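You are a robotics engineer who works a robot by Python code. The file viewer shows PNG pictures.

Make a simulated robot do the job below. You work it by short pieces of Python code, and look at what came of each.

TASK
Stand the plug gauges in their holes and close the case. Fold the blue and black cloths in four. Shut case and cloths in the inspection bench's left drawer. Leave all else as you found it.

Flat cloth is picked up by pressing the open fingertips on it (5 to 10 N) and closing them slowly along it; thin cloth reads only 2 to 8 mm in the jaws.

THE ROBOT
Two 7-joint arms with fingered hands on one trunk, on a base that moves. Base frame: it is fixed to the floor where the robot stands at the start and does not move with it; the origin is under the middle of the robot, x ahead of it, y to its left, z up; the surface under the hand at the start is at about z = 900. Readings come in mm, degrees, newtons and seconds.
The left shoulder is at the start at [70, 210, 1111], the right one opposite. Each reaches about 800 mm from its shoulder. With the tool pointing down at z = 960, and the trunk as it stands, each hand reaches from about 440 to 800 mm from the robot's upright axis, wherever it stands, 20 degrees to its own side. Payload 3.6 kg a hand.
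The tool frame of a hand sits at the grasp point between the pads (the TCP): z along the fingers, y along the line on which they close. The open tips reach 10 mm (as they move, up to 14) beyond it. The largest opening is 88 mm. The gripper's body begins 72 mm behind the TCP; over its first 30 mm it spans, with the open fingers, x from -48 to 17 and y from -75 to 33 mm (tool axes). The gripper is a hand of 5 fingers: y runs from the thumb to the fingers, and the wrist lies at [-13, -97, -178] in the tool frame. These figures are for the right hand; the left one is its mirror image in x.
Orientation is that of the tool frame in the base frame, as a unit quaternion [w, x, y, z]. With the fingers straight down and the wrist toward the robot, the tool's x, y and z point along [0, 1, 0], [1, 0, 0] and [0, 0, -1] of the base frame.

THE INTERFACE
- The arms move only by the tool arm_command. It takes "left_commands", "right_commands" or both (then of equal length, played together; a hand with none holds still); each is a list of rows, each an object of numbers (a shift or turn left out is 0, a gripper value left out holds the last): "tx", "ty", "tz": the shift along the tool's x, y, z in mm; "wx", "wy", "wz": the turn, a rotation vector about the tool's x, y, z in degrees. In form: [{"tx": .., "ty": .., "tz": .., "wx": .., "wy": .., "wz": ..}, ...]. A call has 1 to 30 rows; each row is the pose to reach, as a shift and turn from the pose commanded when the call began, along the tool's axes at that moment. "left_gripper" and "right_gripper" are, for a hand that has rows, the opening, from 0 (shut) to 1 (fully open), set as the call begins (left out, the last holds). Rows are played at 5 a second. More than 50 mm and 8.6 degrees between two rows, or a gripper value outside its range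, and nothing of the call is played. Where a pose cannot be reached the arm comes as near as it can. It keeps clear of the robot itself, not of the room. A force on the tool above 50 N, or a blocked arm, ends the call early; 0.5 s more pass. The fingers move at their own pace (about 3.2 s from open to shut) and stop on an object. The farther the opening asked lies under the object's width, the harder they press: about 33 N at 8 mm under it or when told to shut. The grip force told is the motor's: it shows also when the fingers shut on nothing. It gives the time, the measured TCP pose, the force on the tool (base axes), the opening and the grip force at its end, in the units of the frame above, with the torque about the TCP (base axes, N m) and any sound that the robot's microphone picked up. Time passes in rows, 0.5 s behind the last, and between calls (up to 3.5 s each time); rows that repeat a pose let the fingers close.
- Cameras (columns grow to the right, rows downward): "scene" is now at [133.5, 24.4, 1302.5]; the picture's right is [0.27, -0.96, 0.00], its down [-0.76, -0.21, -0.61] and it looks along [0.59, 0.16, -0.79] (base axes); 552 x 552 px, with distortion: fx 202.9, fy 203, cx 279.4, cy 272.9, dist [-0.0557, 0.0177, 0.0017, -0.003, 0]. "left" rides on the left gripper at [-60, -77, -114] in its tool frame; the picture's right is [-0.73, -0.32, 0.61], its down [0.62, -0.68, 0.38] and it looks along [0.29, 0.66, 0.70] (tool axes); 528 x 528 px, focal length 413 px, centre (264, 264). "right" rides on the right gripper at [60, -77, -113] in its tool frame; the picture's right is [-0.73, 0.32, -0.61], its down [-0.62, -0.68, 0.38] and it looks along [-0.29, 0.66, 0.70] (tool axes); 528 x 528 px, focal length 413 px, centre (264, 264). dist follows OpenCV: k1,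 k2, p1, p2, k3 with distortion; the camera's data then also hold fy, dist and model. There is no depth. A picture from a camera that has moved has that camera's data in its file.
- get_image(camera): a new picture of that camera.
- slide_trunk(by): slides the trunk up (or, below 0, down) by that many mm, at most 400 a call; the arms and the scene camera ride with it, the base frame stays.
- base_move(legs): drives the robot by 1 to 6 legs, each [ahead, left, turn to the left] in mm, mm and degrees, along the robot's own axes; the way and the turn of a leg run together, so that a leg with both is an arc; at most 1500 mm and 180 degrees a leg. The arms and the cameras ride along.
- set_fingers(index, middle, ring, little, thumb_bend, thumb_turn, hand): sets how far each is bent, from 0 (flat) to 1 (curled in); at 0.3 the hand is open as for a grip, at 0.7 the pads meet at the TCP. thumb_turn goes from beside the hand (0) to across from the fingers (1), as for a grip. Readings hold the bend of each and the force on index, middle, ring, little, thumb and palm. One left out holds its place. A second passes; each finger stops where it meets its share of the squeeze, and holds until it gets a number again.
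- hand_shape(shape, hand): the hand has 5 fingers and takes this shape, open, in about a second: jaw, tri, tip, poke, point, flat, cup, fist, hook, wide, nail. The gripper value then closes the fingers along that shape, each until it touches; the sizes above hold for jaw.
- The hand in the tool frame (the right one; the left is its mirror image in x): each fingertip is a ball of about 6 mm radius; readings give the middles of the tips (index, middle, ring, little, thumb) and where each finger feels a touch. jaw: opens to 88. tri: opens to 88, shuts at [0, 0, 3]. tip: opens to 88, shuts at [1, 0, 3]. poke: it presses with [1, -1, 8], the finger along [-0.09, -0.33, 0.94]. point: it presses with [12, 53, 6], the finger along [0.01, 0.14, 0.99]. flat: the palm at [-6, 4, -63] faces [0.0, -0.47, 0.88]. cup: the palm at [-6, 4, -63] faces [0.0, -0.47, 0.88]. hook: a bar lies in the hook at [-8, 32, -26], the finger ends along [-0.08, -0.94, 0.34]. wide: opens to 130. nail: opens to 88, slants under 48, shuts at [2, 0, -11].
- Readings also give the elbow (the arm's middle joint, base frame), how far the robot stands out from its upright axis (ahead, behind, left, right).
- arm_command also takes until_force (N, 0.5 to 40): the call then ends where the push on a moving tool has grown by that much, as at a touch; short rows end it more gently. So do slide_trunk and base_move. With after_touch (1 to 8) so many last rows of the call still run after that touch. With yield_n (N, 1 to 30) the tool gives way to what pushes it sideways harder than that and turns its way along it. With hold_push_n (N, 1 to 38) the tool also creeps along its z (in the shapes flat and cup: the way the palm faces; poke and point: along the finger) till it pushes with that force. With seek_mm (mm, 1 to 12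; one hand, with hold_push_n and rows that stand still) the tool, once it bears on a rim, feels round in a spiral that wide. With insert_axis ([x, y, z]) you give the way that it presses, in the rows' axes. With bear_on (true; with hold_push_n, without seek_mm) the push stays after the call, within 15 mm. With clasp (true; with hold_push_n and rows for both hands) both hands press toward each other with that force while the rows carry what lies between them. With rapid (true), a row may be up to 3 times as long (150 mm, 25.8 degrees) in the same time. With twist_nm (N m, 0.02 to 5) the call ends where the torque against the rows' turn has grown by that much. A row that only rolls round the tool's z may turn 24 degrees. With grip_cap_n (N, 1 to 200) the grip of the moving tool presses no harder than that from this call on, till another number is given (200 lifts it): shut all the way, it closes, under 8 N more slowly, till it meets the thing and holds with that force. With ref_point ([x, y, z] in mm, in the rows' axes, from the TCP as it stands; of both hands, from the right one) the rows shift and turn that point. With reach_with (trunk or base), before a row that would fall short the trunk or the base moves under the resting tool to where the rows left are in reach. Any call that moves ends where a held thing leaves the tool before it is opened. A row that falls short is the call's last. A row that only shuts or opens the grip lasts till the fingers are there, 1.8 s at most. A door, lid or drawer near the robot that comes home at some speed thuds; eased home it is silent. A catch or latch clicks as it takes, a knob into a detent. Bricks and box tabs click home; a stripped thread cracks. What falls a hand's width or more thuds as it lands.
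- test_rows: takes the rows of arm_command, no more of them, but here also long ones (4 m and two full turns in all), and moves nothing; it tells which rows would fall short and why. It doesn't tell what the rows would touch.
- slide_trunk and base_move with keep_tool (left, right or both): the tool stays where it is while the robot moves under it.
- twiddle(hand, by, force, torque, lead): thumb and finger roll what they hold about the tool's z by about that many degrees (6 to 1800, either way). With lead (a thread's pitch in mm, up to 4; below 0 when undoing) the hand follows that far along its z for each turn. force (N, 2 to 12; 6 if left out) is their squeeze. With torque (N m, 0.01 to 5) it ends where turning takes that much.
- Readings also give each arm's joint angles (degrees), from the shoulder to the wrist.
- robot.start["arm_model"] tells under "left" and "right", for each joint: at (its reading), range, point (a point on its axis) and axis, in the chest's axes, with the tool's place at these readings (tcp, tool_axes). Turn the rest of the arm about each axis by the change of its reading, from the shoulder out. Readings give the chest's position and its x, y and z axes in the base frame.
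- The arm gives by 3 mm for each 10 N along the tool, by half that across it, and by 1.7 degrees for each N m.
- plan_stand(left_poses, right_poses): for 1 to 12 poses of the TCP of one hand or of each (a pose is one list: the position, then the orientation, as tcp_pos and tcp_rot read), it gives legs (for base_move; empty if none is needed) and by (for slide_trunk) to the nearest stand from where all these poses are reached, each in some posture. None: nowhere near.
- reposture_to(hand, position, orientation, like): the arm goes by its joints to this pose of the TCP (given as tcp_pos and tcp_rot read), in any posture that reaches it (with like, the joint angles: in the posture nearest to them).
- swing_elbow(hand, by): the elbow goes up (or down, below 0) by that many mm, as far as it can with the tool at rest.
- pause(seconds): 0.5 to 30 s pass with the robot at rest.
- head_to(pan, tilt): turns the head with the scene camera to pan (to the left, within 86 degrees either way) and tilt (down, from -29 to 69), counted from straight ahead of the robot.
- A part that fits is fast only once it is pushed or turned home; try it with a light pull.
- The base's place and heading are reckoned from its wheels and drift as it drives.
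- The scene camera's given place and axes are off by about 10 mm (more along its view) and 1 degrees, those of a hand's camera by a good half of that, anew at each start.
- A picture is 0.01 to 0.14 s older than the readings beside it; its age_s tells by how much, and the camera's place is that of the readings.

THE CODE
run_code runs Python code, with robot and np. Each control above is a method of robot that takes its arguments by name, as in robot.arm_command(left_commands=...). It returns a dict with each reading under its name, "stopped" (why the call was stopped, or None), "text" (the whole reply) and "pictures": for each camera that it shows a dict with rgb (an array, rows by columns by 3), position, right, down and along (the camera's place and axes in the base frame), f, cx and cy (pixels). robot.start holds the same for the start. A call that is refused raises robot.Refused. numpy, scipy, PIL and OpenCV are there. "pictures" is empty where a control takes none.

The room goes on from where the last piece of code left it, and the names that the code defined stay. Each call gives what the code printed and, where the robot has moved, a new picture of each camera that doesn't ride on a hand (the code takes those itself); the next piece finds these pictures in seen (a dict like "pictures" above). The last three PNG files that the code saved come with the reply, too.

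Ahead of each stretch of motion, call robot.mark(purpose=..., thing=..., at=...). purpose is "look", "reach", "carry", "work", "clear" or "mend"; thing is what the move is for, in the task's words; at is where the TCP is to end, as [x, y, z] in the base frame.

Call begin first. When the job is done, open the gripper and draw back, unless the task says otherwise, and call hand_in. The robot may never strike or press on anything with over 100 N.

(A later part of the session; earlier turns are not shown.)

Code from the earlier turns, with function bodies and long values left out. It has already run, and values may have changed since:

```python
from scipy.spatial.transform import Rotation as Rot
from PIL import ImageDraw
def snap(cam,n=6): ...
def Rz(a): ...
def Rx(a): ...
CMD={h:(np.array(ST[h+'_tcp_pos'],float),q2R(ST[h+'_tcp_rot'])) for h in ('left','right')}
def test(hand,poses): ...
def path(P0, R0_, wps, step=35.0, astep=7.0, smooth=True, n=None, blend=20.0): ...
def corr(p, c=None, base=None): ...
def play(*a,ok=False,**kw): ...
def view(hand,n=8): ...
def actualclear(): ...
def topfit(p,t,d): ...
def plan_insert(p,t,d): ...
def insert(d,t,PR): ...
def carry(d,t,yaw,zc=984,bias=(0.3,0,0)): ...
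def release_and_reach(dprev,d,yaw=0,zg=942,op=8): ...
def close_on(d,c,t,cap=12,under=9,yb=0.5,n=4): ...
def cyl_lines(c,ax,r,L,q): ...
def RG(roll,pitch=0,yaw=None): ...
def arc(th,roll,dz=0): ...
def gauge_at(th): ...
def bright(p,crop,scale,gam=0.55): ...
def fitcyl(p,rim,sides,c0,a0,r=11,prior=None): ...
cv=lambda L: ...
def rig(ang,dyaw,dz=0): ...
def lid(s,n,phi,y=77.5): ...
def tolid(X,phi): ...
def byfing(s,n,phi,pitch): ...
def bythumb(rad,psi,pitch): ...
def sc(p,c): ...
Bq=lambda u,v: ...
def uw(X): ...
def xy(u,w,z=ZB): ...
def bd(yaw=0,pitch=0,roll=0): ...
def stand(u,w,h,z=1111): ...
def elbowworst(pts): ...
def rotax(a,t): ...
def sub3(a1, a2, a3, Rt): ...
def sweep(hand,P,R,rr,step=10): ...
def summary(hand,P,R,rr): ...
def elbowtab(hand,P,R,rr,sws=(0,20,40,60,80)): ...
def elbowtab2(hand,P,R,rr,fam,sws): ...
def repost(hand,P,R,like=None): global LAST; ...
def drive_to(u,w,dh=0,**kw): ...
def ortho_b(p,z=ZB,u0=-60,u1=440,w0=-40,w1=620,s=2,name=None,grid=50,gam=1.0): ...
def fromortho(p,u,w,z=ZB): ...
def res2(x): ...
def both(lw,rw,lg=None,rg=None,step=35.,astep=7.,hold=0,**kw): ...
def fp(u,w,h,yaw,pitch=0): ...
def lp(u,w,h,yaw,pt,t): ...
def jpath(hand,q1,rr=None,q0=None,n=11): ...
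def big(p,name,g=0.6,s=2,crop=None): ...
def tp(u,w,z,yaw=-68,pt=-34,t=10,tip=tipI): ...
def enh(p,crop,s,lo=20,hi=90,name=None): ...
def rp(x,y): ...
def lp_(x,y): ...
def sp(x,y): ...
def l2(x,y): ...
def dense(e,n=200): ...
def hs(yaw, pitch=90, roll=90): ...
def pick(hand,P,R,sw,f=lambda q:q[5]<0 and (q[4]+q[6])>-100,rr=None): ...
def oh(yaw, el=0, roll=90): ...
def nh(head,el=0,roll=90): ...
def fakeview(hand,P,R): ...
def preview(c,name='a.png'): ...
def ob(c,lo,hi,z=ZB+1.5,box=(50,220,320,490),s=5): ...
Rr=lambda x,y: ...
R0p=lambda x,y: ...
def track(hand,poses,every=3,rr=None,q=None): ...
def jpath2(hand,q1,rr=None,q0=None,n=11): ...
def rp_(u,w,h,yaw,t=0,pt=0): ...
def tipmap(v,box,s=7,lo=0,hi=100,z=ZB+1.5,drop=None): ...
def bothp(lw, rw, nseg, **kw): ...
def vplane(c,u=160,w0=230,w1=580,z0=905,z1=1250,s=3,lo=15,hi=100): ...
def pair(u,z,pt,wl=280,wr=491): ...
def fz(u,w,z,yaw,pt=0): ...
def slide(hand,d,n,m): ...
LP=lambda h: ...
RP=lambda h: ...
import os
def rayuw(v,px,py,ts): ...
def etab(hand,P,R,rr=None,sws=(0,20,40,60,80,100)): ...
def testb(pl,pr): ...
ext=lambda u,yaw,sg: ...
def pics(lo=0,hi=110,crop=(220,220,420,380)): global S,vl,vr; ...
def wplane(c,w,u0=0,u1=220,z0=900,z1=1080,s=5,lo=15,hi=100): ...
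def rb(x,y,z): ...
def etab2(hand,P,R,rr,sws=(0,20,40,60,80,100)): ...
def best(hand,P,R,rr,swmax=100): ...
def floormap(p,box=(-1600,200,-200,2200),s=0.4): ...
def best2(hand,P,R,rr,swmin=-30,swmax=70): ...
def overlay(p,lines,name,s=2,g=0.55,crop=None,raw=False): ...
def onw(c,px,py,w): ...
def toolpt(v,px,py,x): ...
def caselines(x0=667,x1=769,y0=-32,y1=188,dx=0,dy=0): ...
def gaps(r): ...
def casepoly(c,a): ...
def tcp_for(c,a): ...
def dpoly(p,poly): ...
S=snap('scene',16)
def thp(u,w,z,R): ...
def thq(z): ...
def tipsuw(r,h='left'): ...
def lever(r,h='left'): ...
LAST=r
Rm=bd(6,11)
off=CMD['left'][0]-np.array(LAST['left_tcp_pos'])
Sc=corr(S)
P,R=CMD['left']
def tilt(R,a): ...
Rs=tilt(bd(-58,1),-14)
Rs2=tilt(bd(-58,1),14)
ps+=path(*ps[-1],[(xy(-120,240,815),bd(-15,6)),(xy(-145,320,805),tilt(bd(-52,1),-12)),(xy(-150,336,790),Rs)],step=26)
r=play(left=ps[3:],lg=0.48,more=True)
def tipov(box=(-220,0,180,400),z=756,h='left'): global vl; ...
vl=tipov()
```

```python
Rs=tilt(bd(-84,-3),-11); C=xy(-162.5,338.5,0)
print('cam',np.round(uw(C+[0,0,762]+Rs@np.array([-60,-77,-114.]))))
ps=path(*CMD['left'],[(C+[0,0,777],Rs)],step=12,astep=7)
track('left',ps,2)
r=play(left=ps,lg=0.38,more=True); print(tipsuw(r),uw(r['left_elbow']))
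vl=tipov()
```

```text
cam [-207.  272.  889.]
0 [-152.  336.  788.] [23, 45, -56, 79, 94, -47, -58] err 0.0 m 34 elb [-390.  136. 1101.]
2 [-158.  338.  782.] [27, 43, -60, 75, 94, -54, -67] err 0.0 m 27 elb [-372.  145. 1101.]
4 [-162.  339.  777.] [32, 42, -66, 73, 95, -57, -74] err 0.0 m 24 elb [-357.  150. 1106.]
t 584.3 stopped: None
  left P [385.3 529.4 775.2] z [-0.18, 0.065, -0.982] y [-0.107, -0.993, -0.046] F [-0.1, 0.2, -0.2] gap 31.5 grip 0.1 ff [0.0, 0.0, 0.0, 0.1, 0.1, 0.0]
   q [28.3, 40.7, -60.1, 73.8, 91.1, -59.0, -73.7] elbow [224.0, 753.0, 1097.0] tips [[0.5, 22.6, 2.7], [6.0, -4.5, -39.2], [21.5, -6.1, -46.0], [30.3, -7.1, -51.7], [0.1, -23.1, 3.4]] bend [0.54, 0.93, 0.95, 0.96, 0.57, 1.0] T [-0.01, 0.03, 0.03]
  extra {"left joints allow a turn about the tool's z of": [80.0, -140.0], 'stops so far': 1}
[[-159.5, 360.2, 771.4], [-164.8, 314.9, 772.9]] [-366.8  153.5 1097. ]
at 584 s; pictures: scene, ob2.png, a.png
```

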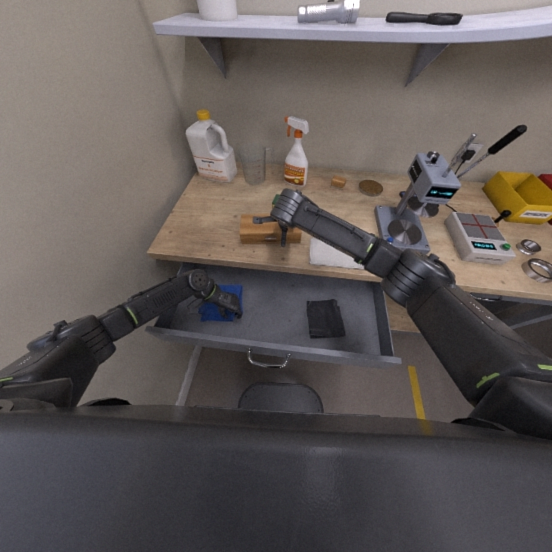

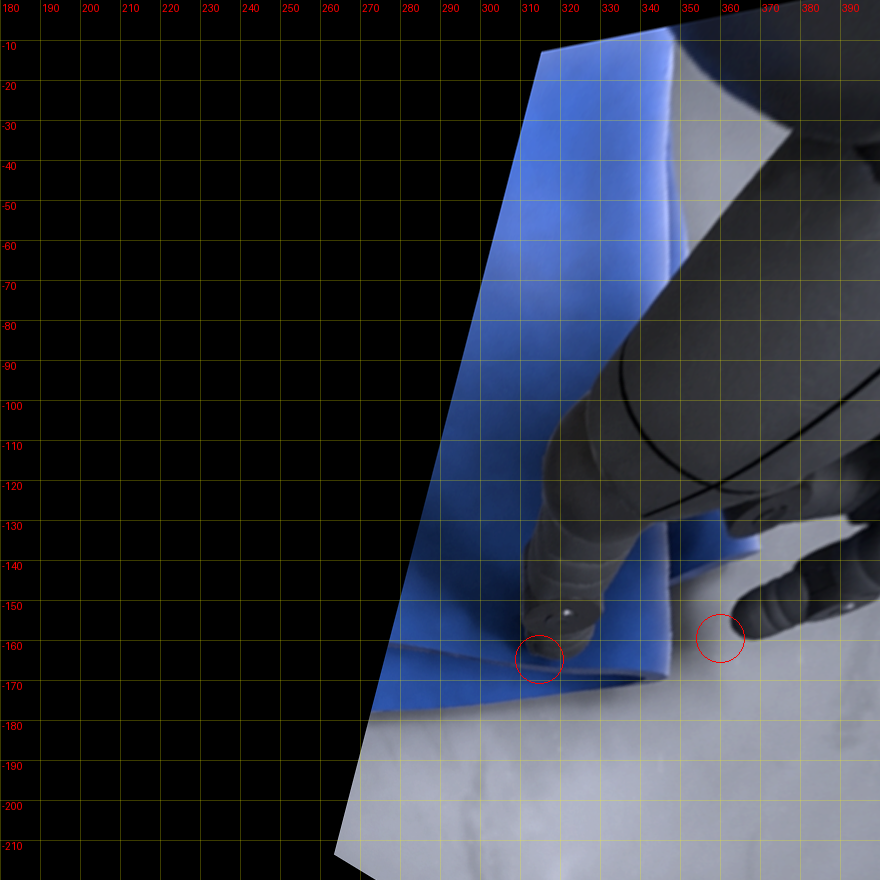

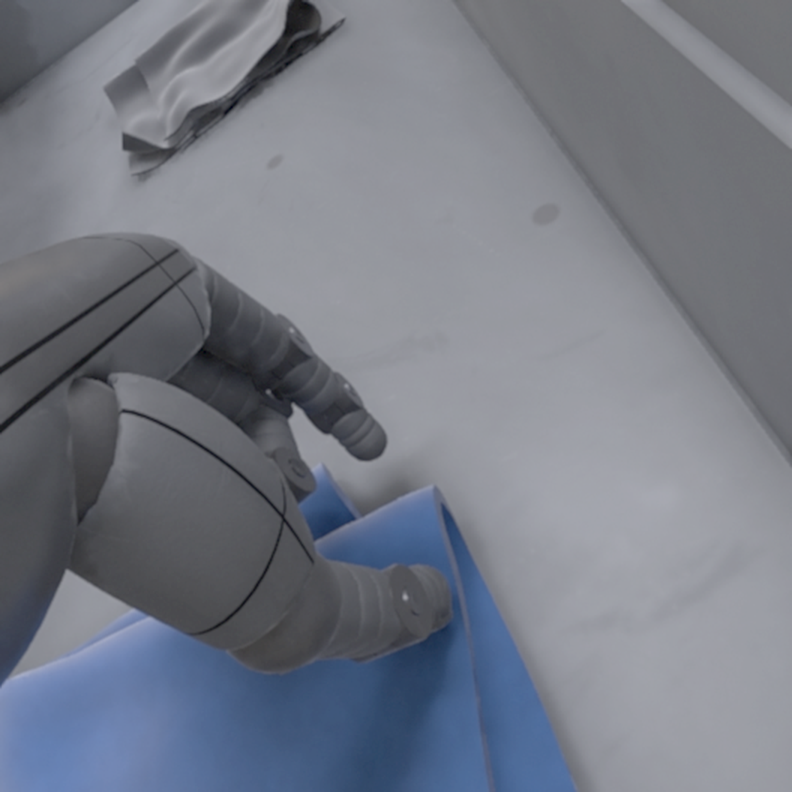

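```python
P,R=CMD['left']; d=xy(1,0,0)-xy(0,0,0)
ps=[(P+d+np.array([0,0,-z]),R) for z in (4,8,11,14,16.5,19,21)]
r=play(left=ps,until_force=3.5,ok=True); print(tipsuw(r),lever(r))
if r['stopped']:
    P,R=CMD['left']
    r=play(left=[(P,R)]*7,lg=0.0,hold_push_n=5,grip_cap_n=14,more=True); print(tipsuw(r)); gaps(r)
vl=tipov()
```

```text
t 586.1 stopped: stopped in row 7 (left hand): the force on the tool changed by as much as was asked; the commanded pose now lies on the row's line, as far along as the tool got
  left P [387.  528.1 762.2] z [-0.18, 0.067, -0.981] y [-0.107, -0.993, -0.048] F [0.0, 0.1, 1.9] gap 32.2 grip 0.0 ff [0.0, 0.0, 0.0, 0.1, 0.1, 0.1]
  extra {"left joints allow a turn about the tool's z of": [60.0, -140.0], 'stops so far': 1, 'stopped in row 7 (left hand)': "the force on the tool changed by as much as was asked; the commanded pose now lies on the row's line, as far along as the tool got"}
[[-157.5, 361.2, 758.4], [-162.9, 314.8, 760.4]] (array([-0.4, -0.2, -1.9]), array([ 0., -0., -0.]), np.float64(-22.8))
t 589.5 stopped: None
  left P [386.5 528.3 762.3] z [-0.18, 0.067, -0.981] y [-0.107, -0.993, -0.048] F [-0.1, -1.0, 5.1] gap 0.0 grip 14.1 ff [0.1, 0.0, 0.1, 0.0, 0.0, 0.0]
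   q [28.1, 38.5, -59.9, 69.8, 91.2, -58.8, -76.2] elbow [225.0, 743.0, 1091.0] tips [[-1.4, 4.4, 4.7], [6.8, -1.9, -50.0], [22.0, -4.3, -55.5], [31.2, -3.9, -59.1], [-1.2, -10.7, 3.3]] bend [0.68, 1.0, 1.0, 1.0, 0.7, 1.0] T [0.11, 0.08, -0.03]
  extra {'left_mean force': [0.27, -0.47, 4.68], 'right_mean force': [0.31, -1.22, -0.03], "left joints allow a turn about the tool's z of": [60.0, -140.0], 'stops so far': 1}
[[-162.2, 343.1, 757.7], [-163.4, 328.2, 759.8]]
left 15.2 54.6
right 141.3 141.6
at 590 s; pictures: scene, ob2.png, a.png
```

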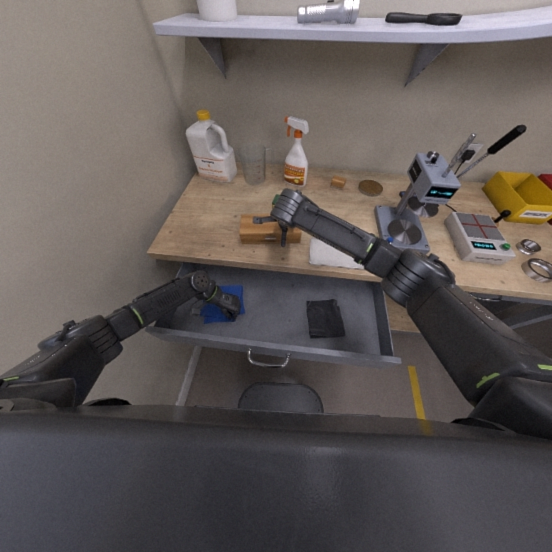

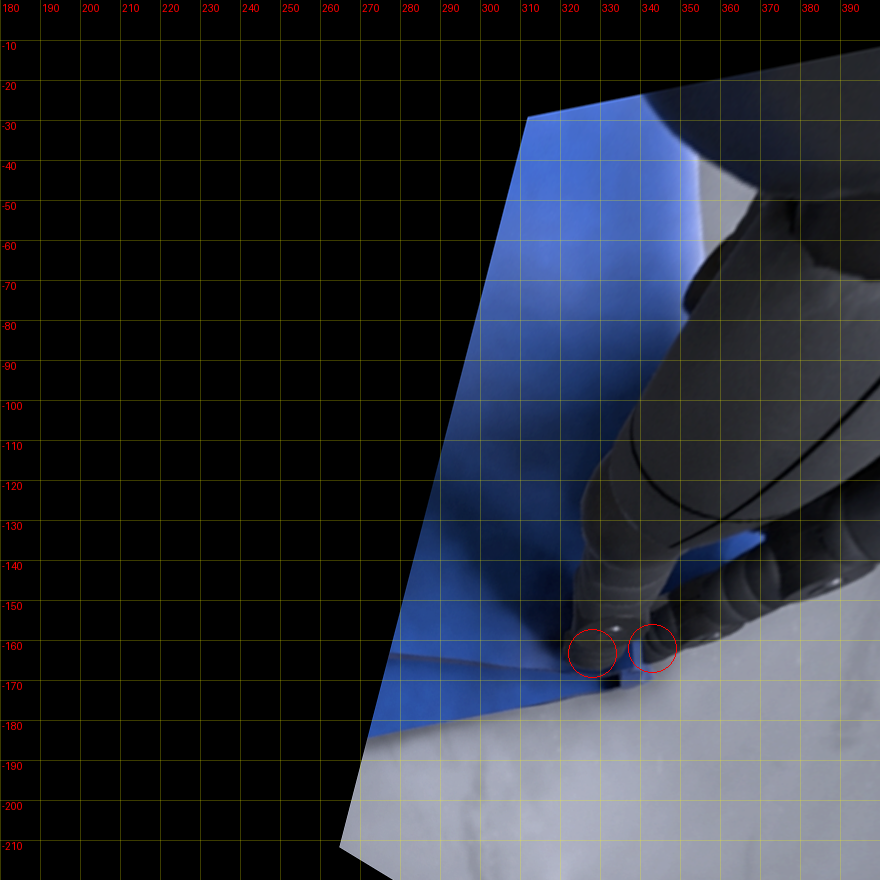

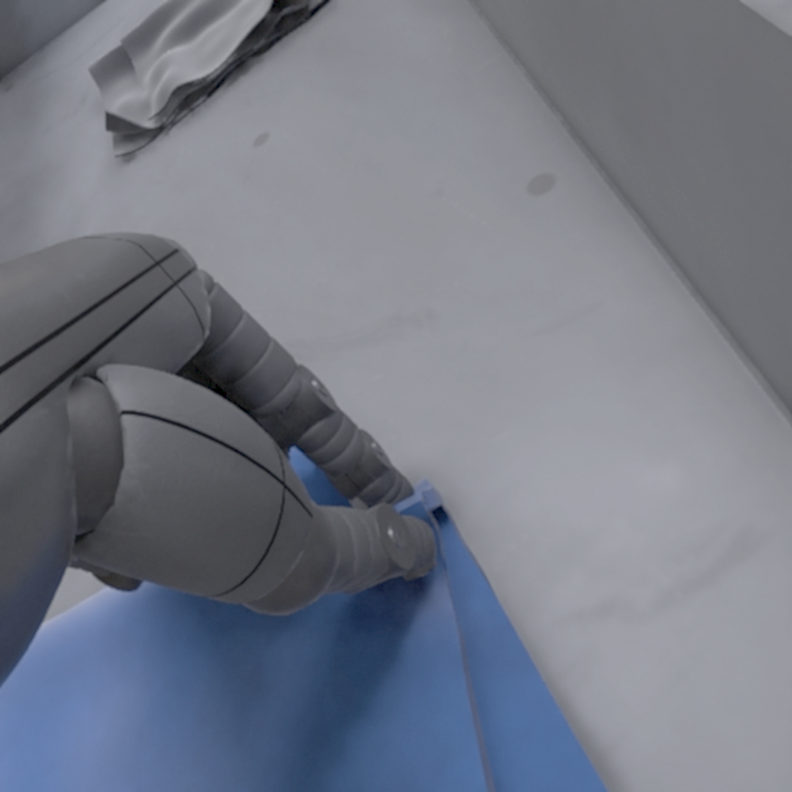

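```python
P,R=CMD['left']; D=lambda u,w,z: xy(u,w,z)-xy(0,0,0)
ps=[(P+D(*v),R) for v in ((0,0,5),(2,1,13),(6,4,21),(13,9,26),(20,14,27),(26,18,25))]
r=play(left=ps,more=True); print(tipsuw(r)); gaps(r)
vl=tipov(); S=snap('scene',8); Sc=corr(S); ob(Sc,0,150,z=758,box=(-230,20,150,420),s=4).save('ob.png')
```

```text
t 591.6 stopped: None
  left P [407.7 506.2 785.4] z [-0.18, 0.065, -0.982] y [-0.107, -0.993, -0.046] F [0.1, -0.3, 0.4] gap 0.0 grip 14.0 ff [0.0, 0.0, 0.0, 0.0, 0.0, 0.1]
   q [31.8, 36.6, -59.8, 70.3, 89.8, -61.4, -72.0] elbow [240.0, 732.0, 1095.0] tips [[-1.0, 2.8, 4.0], [6.8, -1.9, -50.0], [22.0, -4.3, -55.5], [31.2, -3.9, -59.1], [-1.2, -10.7, 3.3]] bend [0.68, 1.0, 1.0, 1.0, 0.7, 1.0] T [0.07, 0.04, -0.01]
  extra {"left joints allow a turn about the tool's z of": [50.0, -110.0], 'stops so far': 1}
[[-136.5, 358.7, 781.5], [-138.0, 345.3, 782.9]]
left 13.5 54.6
right 141.3 141.6
at 592 s; pictures: scene, ob2.png, a.png, ob.png
```

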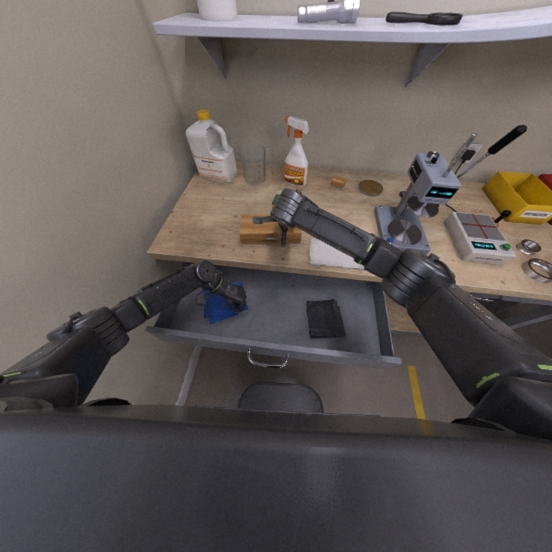

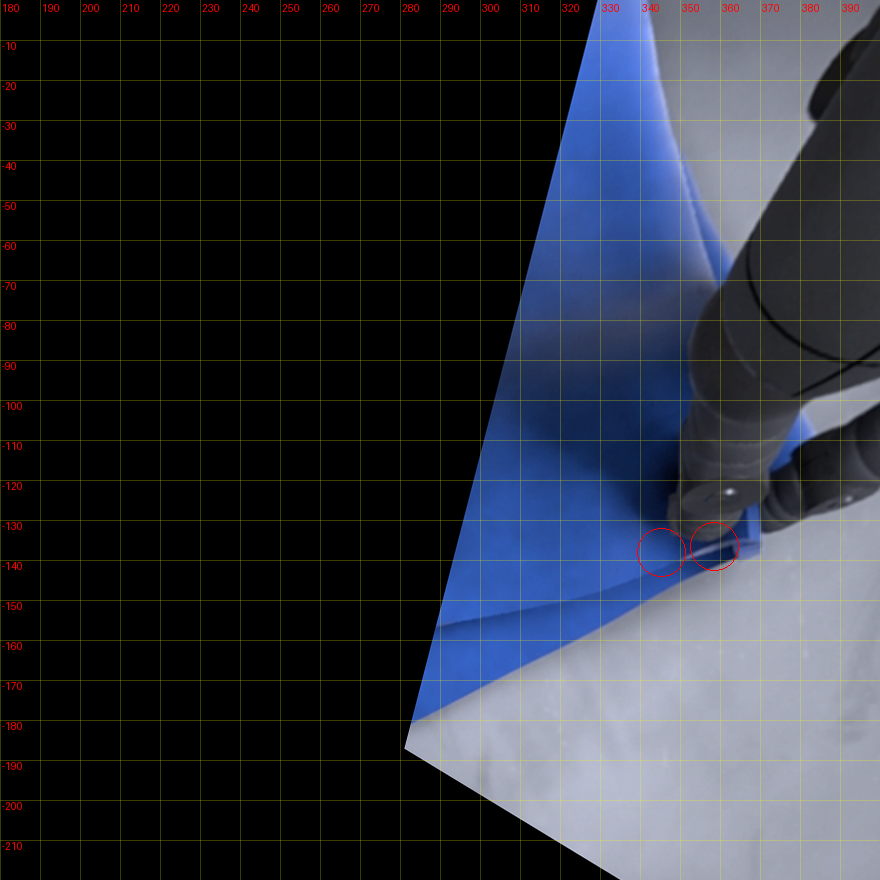

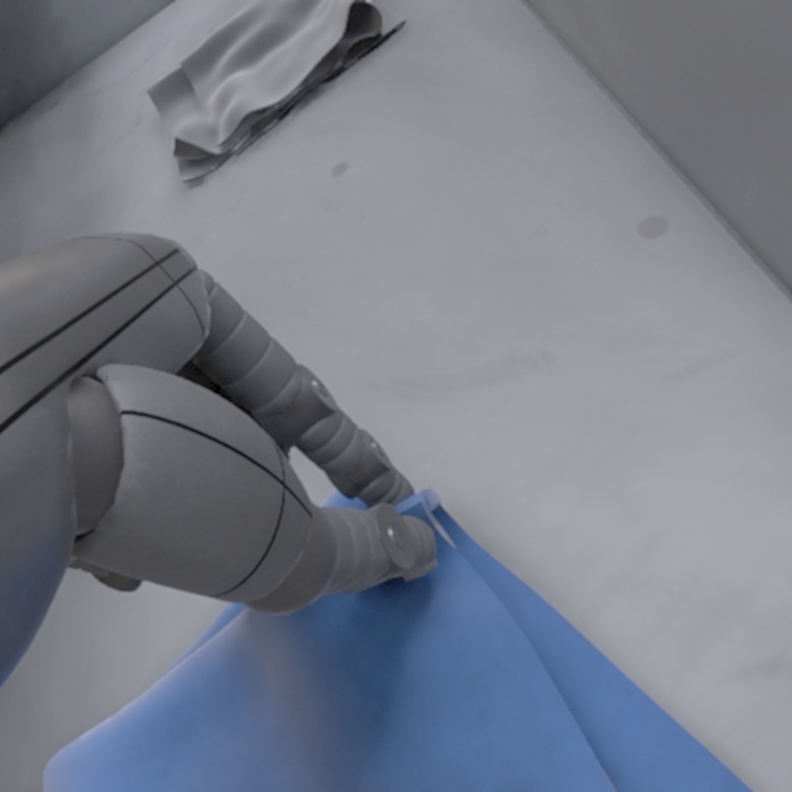

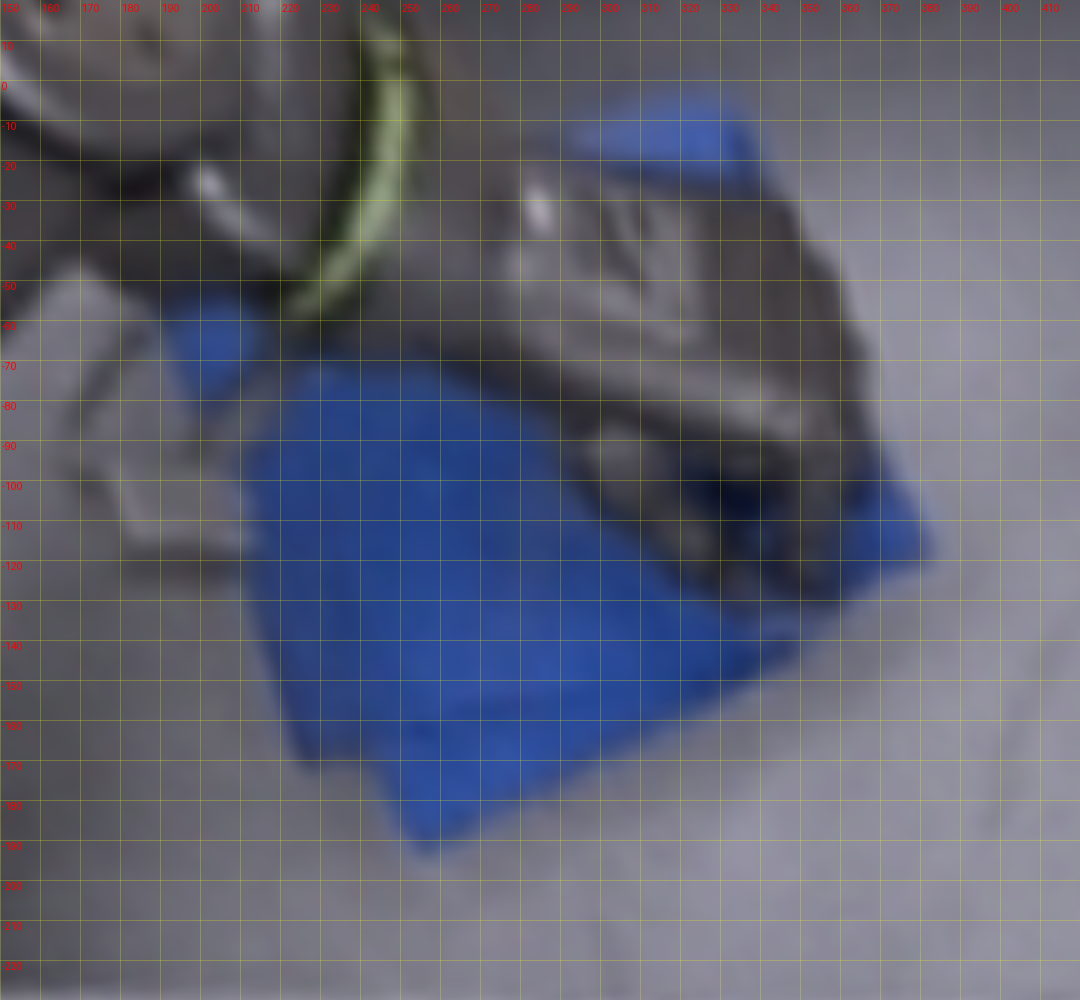

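```python
P,R=CMD['left']
r=play(left=[(P+D(*v),R) for v in ((2,3,-3),(4,6,-8),(5,8,-12))],quiet=True)
P,R=CMD['left']
ps=[(P+D(0,0,z),R) for z in (0,1,3,6,10,16,24)]
ps+=path(*ps[-1],[(xy(-120,300,850),tilt(bd(-60,0),-6))],step=24)
r=play(left=ps,lg=0.75,grip_cap_n=200,more=True); print(tipsuw(r)); gaps(r)
vl=tipov(box=(-220,20,180,420)); S=snap('scene',8); Sc=corr(S); ob(Sc,0,150,z=758,box=(-230,20,150,420),s=4).save('ob.png')
```

```text
t 596.3 stopped: None
  left P [433.4 557.9 848.3] z [-0.096, -0.031, -0.995] y [0.307, -0.952, 0.0] F [-0.3, -0.1, 0.2] gap 66.6 grip 0.0 ff [0.0, 0.0, 0.0, 0.0, 0.0, 0.0]
   q [25.3, 53.5, -53.0, 89.9, 88.9, -46.3, -49.9] elbow [203.0, 808.0, 1136.0] tips [[0.2, 39.0, 2.9], [7.5, -2.8, -40.1], [20.7, -6.2, -46.6], [30.9, -7.7, -52.3], [0.6, -39.5, 2.9]] bend [0.4, 0.93, 0.95, 0.96, 0.38, 1.0] T [0.02, 0.0, 0.03]
  extra {"left joints allow a turn about the tool's z of": [130.0, -90.0], 'stops so far': 1}
[[-101.4, 333.7, 845.4], [-140.4, 265.6, 845.3]]
left 78.5 57.0
right 141.3 141.6
at 596 s; pictures: scene, ob2.png, a.png, ob.png
```

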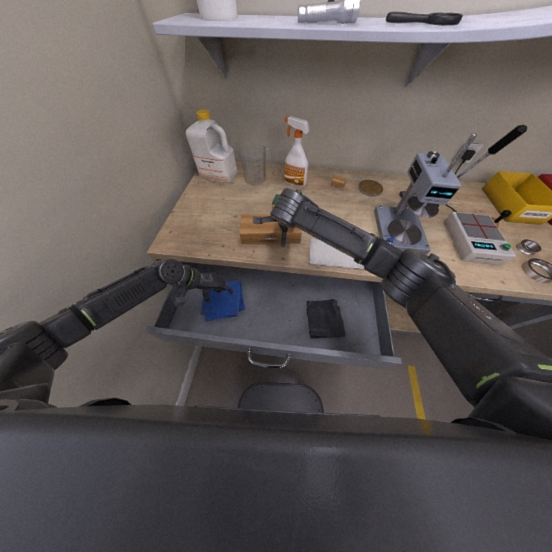

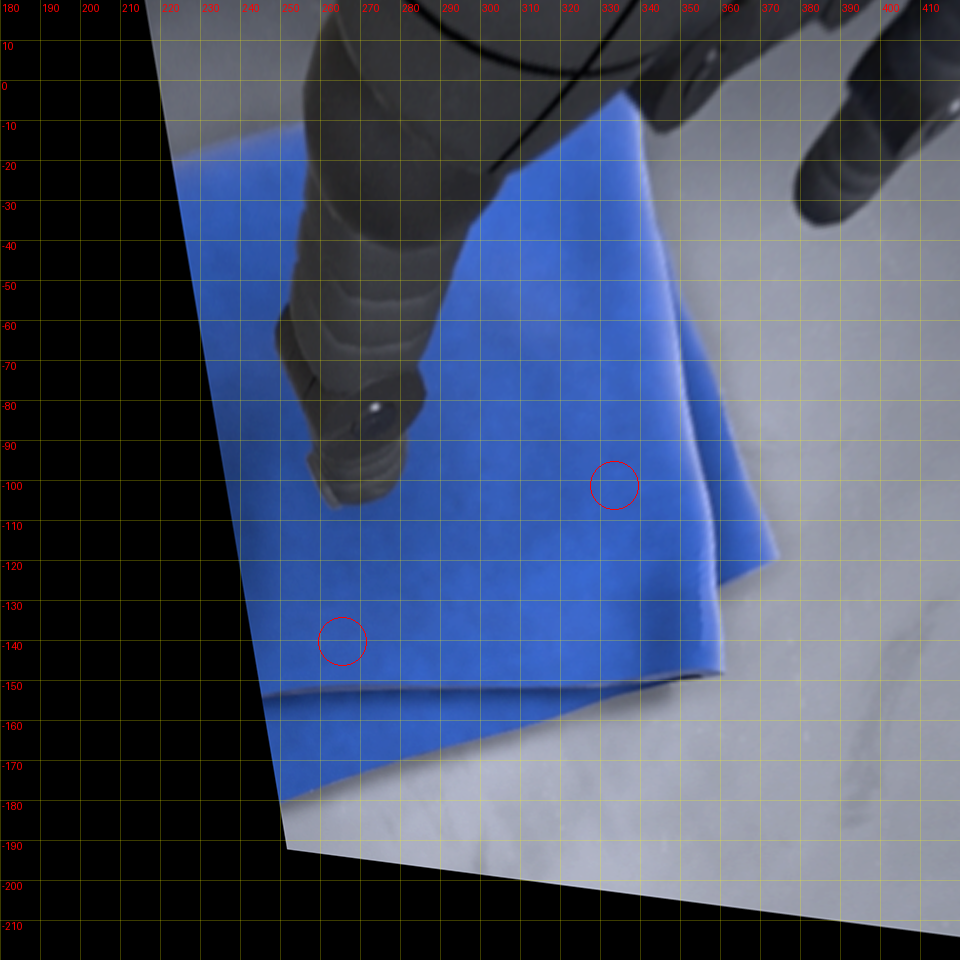

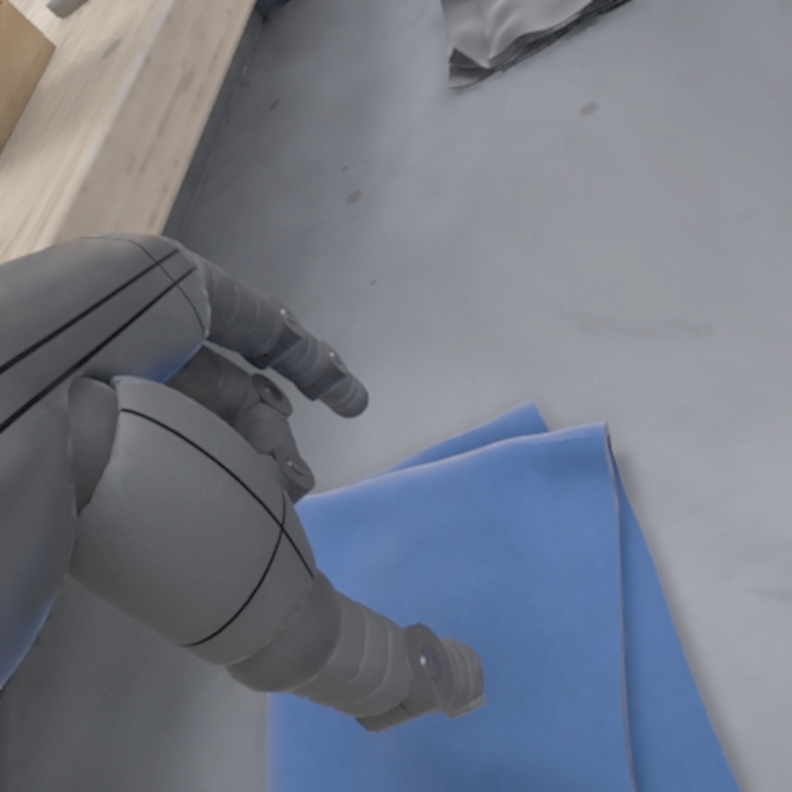

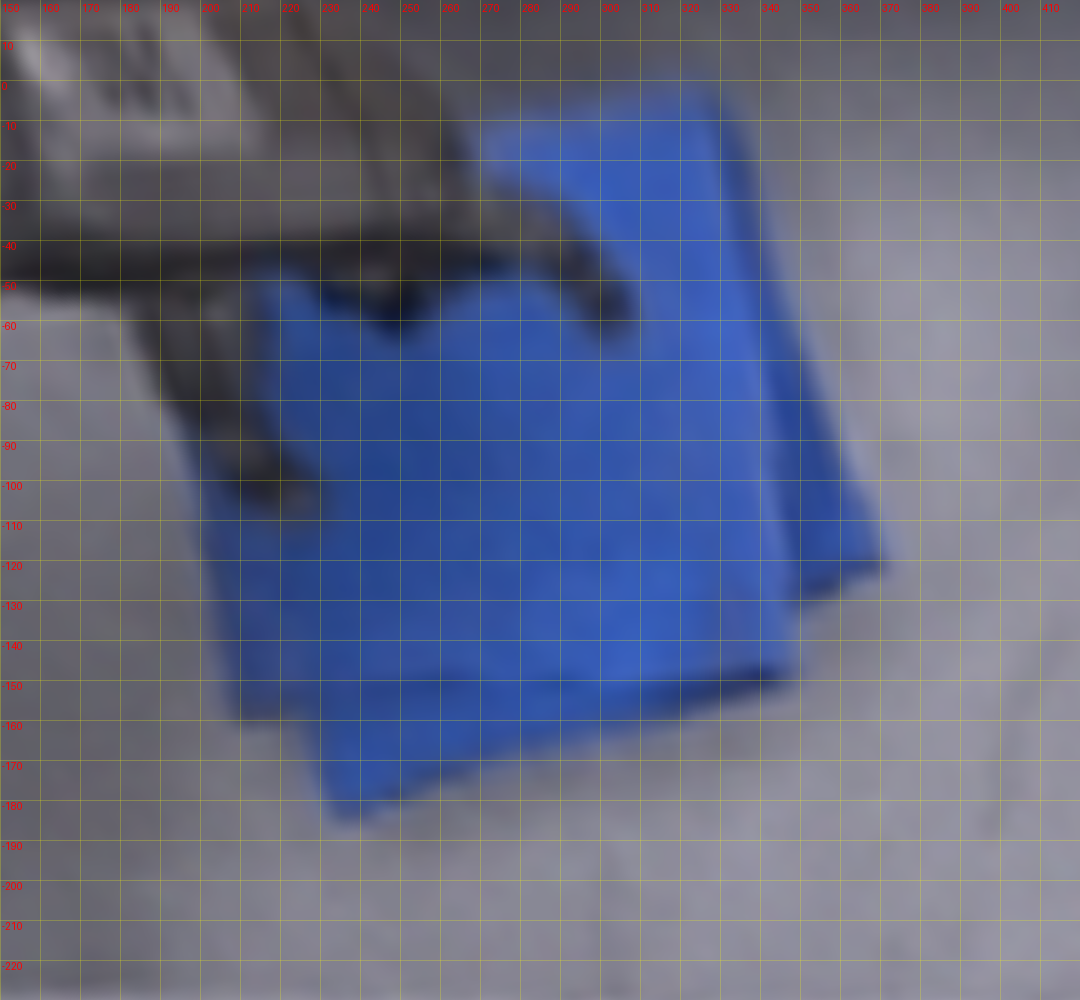

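```python
Rs=bd(-62,0); C=xy(-102,284,0)
robot.mark(purpose='carry',thing='blue cloth',at=[float(v) for v in xy(-115,232,767)])
ps=path(*CMD['left'],[(C+[0,0,783],Rs)],step=26)
r=play(left=ps,quiet=True)
ps=[(C+[0,0,z],Rs) for z in (779,775,771,768,765,762,759)]
r=play(left=ps,until_force=4,ok=True); print(tipsuw(r),lever(r))
if r['stopped']:
    P,R=CMD['left']
    ps=path(P,R,[(P+D(-14,-52,0),Rz(-12)@R)],n=7)
    track('left',ps,3)
    r=play(left=ps,hold_push_n=4.5,more=True); print(tipsuw(r),uw(r['left_elbow']))
vl=tipov(box=(-220,20,130,370))
```

```text
t 600.1 stopped: stopped in row 6 (left hand): the force on the tool changed by as much as was asked; the commanded pose now lies on the row's line, as far along as the tool got
  left P [454.7 570.1 767.9] z [-0.002, -0.0, -1.0] y [0.275, -0.961, -0.0] F [0.4, -0.3, 2.9] gap 65.0 grip 0.0 ff [0.1, 0.1, 0.0, 0.0, 0.0, 0.0]
  extra {"left joints allow a turn about the tool's z of": [70.0, -20.0], 'stops so far': 1, 'stopped in row 6 (left hand)': "the force on the tool changed by as much as was asked; the commanded pose now lies on the row's line, as far along as the tool got"}
[[-84.0, 317.8, 765.0], [-122.3, 247.5, 765.6]] (array([ 0.3,  0.4, -2.9]), array([ 0.1, -0. , -0. ]), np.float64(-20.4))
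0 [-104.  279.  768.] [23, 43, -51, 69, 93, -44, -73] err 0.0 m 37 elb [-384.  145. 1096.]
3 [-111.  253.  768.] [24, 43, -48, 64, 97, -50, -85] err 0.0 m 31 elb [-383.  143. 1098.]
6 [-117.  231.  768.] [25, 43, -47, 60, 100, -55, -94] err 0.0 m 26 elb [-379.  142. 1101.]
t 602.2 stopped: None
  left P [452.8 623.1 766.8] z [0.002, -0.004, -1.0] y [0.066, -0.998, 0.004] F [-0.2, -1.2, 4.7] gap 63.2 grip 0.1 ff [0.0, 0.1, 0.0, 0.0, 0.0, 0.0]
   q [24.7, 43.3, -47.8, 59.9, 100.3, -54.9, -93.8] elbow [213.0, 768.0, 1102.0] tips [[1.1, 39.7, 3.3], [7.5, -2.8, -40.1], [20.7, -6.2, -46.6], [30.9, -7.7, -52.3], [0.3, -38.7, 2.5]] bend [0.4, 0.93, 0.95, 0.96, 0.4, 1.0] T [0.04, -0.04, 0.02]
  extra {"left joints allow a turn about the tool's z of": [50.0, -40.0], 'stops so far': 1}
[[-103.7, 270.0, 763.7], [-126.0, 194.8, 764.1]] [-380.7  141.1 1102. ]
at 602 s; pictures: scene, ob2.png, a.png
```

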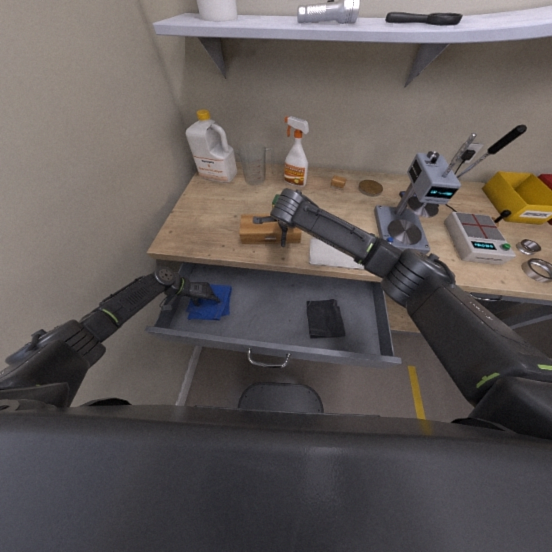

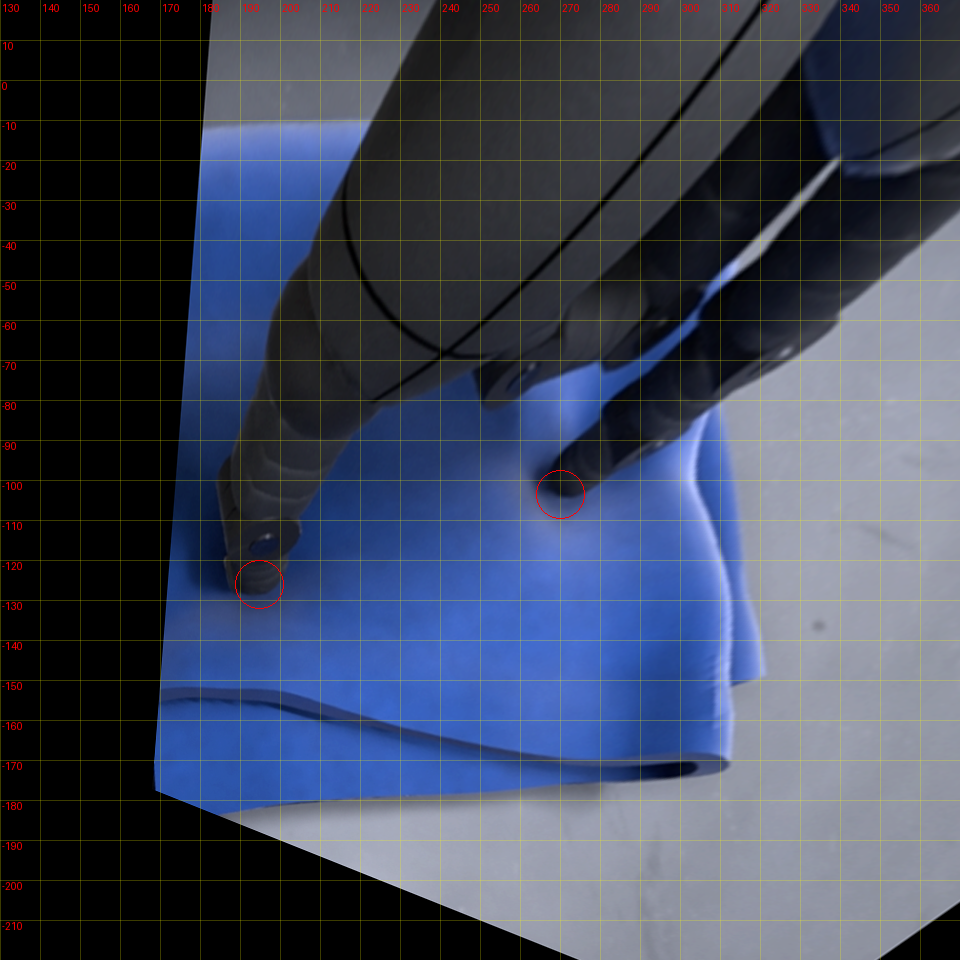

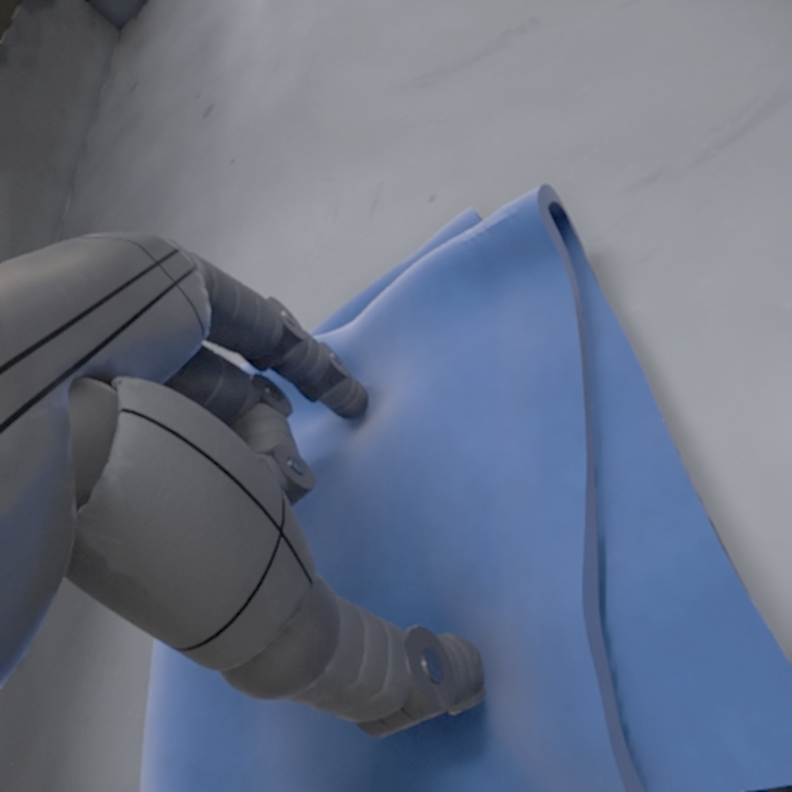

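```python
ROLL=20
def clp(c,a,z,gap=0.,half=110.,pt=0):
    L=np.array([np.sin(np.radians(a)),np.cos(np.radians(a))]); c=np.array(c,float); o=[]
    for s in (-1,1):
        R=bd(a,pt,s*ROLL); T=c+s*(half+6+gap)*L
        o.append((xy(T[0],T[1],z)-R@np.array([0,0,3.]),R))
    return o
cC=np.array([141.,440.]); aC=7.
P,R=CMD['left']
hl,hr=clp(cC,aC,985,14)
plA=[(P+D(0,0,7),R),(P+D(0,0,22),R)]
plA+=path(*plA[-1],[(xy(-110,265,850),bd(-55,3,-3)),(xy(-70,295,950),bd(-25,6,-8)),(xy(30,310,990),bd(-3,4,-16)),hl],step=36,astep=8)
ql=track('left',plA,3)
prA=path(*CMD['right'],[hr]); qr=track('right',prA,2)
keys=[clp(cC,aC,913),clp(cC,aC,940),clp((20,450),4,942),clp((-105,460),0,935),clp((-115,462),0,760)]
print('L'); track('left',[k[0] for k in keys],1,None,ql); print('R'); track('right',[k[1] for k in keys],1,None,qr)
for k in keys: print(etab2('left',*k[0],LAST),'|',etab2('right',*k[1],LAST))
```

```text
0 [-116.  232.  774.] [25, 44, -48, 61, 100, -55, -93] err 0.0 m 26 elb [-380.  138. 1105.]
3 [-112.  253.  828.] [22, 52, -47, 80, 97, -47, -69] err 0.0 m 34 elb [-405.  108. 1128.]
6 [-88. 281. 904.] [23, 60, -48, 99, 79, -36, -21] err 0.0 m 45 elb [-416.   83. 1159.]
9 [-29. 301. 966.] [29, 55, -44, 103, 56, -45, 20] err 0.0 m 36 elb [-388.   97. 1151.]
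12 [ 73. 310. 989.] [44, 40, -46, 82, 51, -52, 33] err 0.0 m 29 elb [-309.  151. 1145.]
14 [125. 310. 988.] [52, 32, -49, 64, 54, -50, 31] err 0.0 m 31 elb [-266.  187. 1159.]
0 [ 80. 509. 999.] [64, 13, -75, 75, 30, -69, 65] err 0.0 m 12 elb [-178.  785. 1181.]
2 [125. 544. 992.] [65, 17, -74, 66, 44, -53, 56] err 0.0 m 28 elb [-177.  809. 1189.]
4 [157. 570. 988.] [65, 17, -70, 53, 58, -44, 39] err 0.0 m 37 elb [-176.  807. 1190.]
L
0 [127. 324. 916.] [50, 25, -51, 53, 54, -41, 25] err 0.0 m 40 elb [-261.  218. 1138.]
1 [127. 324. 943.] [51, 28, -51, 58, 53, -44, 29] err 0.0 m 37 elb [-263.  206. 1145.]
2 [ 12. 333. 945.] [36, 46, -51, 94, 44, -48, 48] err 0.0 m 33 elb [-347.  131. 1134.]
3 [-105.  343.  938.] [20, 60, -49, 118, 34, -45, 60] err 0.0 m 26 elb [-423.   85. 1153.]
4 [-115.  345.  763.] [13, 43, -55, 86, 22, -23, 56] err 0.0 m 58 elb [-426.  146. 1080.]
R
0 [155. 556. 916.] [61, 8, -71, 36, 62, -34, 30] err 0.0 m 31 elb [-184.  760. 1167.]
1 [155. 556. 943.] [62, 11, -71, 44, 59, -38, 36] err 0.0 m 34 elb [-180.  779. 1175.]
2 [ 28. 567. 945.] [54, 32, -77, 92, 32, -51, 75] err 0.0 m 30 elb [-223.  887. 1153.]
3 [-105.  577.  938.] [42, 41, -79, 120, 12, -67, 95] err 0.0 m 14 elb [-275.  932. 1127.]
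4 [-115.  579.  763.] [27, 31, -81, 89, -8, -43, 102] err 0.0 m 38 elb [-319.  887. 1063.]
 0:n 25 20:n 29 40:n 35 60:n 41 80:n 49 100:n 48 |  0:n 16 20:n 22 40:n 27 60:n 30 80:n 32 100:n 31
 0:n 20 20:n 24 40:n 30 60:n 38 80:n 46 100:n 48 |  0:n 16 20:n 23 40:n 29 60:n 33 80:n 35 100:n 35
 0:n  5 20:n 12 40:n 20 60:n 30 80:n 40 100:n 46 |  0:n 10 20:n 14 40:n 19 60:n 25 80:n 33 100:n 39
   -     20:n  7 40:n 17 60:n 26 80:n 26 100:n 26 |  0:n  7 20:n  8 40:n 10 60:n 13 80:n 16 100:n 20
 0:n 22 20:n 35 40:n 46 60:n 54 80:n 58 100:n 55 |  0:n 26 20:n 38 40:n 40 60:n 38 80:n 36 100:n 27
at 602 s; pictures: none, as the robot has not moved
```

```python
robot.mark(purpose='reach',thing='case',at=[float(v) for v in clp(cC,aC,913)[1][0]])
keepL=CMD['left']; keepR=CMD['right']
r=robot.hand_shape(shape='tip',hand='right'); LAST=r
prA=[CMD['right']]*(len(plA)-7)+path(*CMD['right'],[hr],n=7)
r=play(left=plA,right=prA,rg=0.7,grip_cap_n=200,more=True); print(uw(r['left_elbow']),uw(r['right_elbow'])); print(tipsuw(r),tipsuw(r,'right'))
pics(crop=(150,180,400,380)); Sc=corr(S)
ob(Sc,0,150,z=758,box=(-230,20,110,400),s=3).save('ob.png')
```

```text
t 607.6 stopped: None
  left P [671.4 495.3 986.5] z [-0.033, -0.338, -0.941] y [0.996, -0.091, -0.003] F [-0.2, 1.2, 0.4] gap 67.5 grip 0.1 ff [0.1, 0.0, 0.1, 0.0, 0.0, 0.0]
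   q [48.6, 28.9, -40.3, 65.8, 48.8, -54.2, 28.2] elbow [308.0, 690.0, 1144.0] tips [[0.8, 39.0, 3.5], [7.5, -2.8, -40.1], [20.7, -6.2, -46.6], [30.9, -7.7, -52.3], [-0.6, -40.1, 2.6]] bend [0.4, 0.93, 0.95, 0.96, 0.38, 1.0] T [-0.1, 0.09, -0.05]
  right P [648.2 235.4 987.2] z [0.035, 0.34, -0.94] y [0.995, -0.096, 0.002] F [-0.8, 0.3, 0.8] gap 64.4 grip 0.1 ff [0.1, 0.0, 0.0, 0.0, 0.0, 0.1]
   q [59.9, 15.5, -59.2, 54.9, 50.4, -47.9, 36.7] elbow [263.0, 80.0, 1172.0] tips [[0.2, 36.4, 3.9], [-7.9, -2.8, -40.0], [-21.1, -6.0, -45.9], [-30.0, -7.4, -52.4], [-0.4, -37.6, 3.1]] bend [0.41, 0.93, 0.95, 0.96, 0.4, 1.0] T [-0.04, 0.02, -0.07]
  extra {"left joints allow a turn about the tool's z of": [50.0, -80.0], "right joints allow a turn about the tool's z of": [60.0, -40.0], 'stops so far': 1}
[-271.3  197.3 1144. ] [-186.4  803.  1172. ]
[[163.8, 306.5, 982.8], [85.4, 317.1, 984.4]] [[193.2, 564.0, 983.7], [119.8, 573.4, 984.1]]
at 608 s; pictures: scene, s.png, lr2.png, ob.png
```

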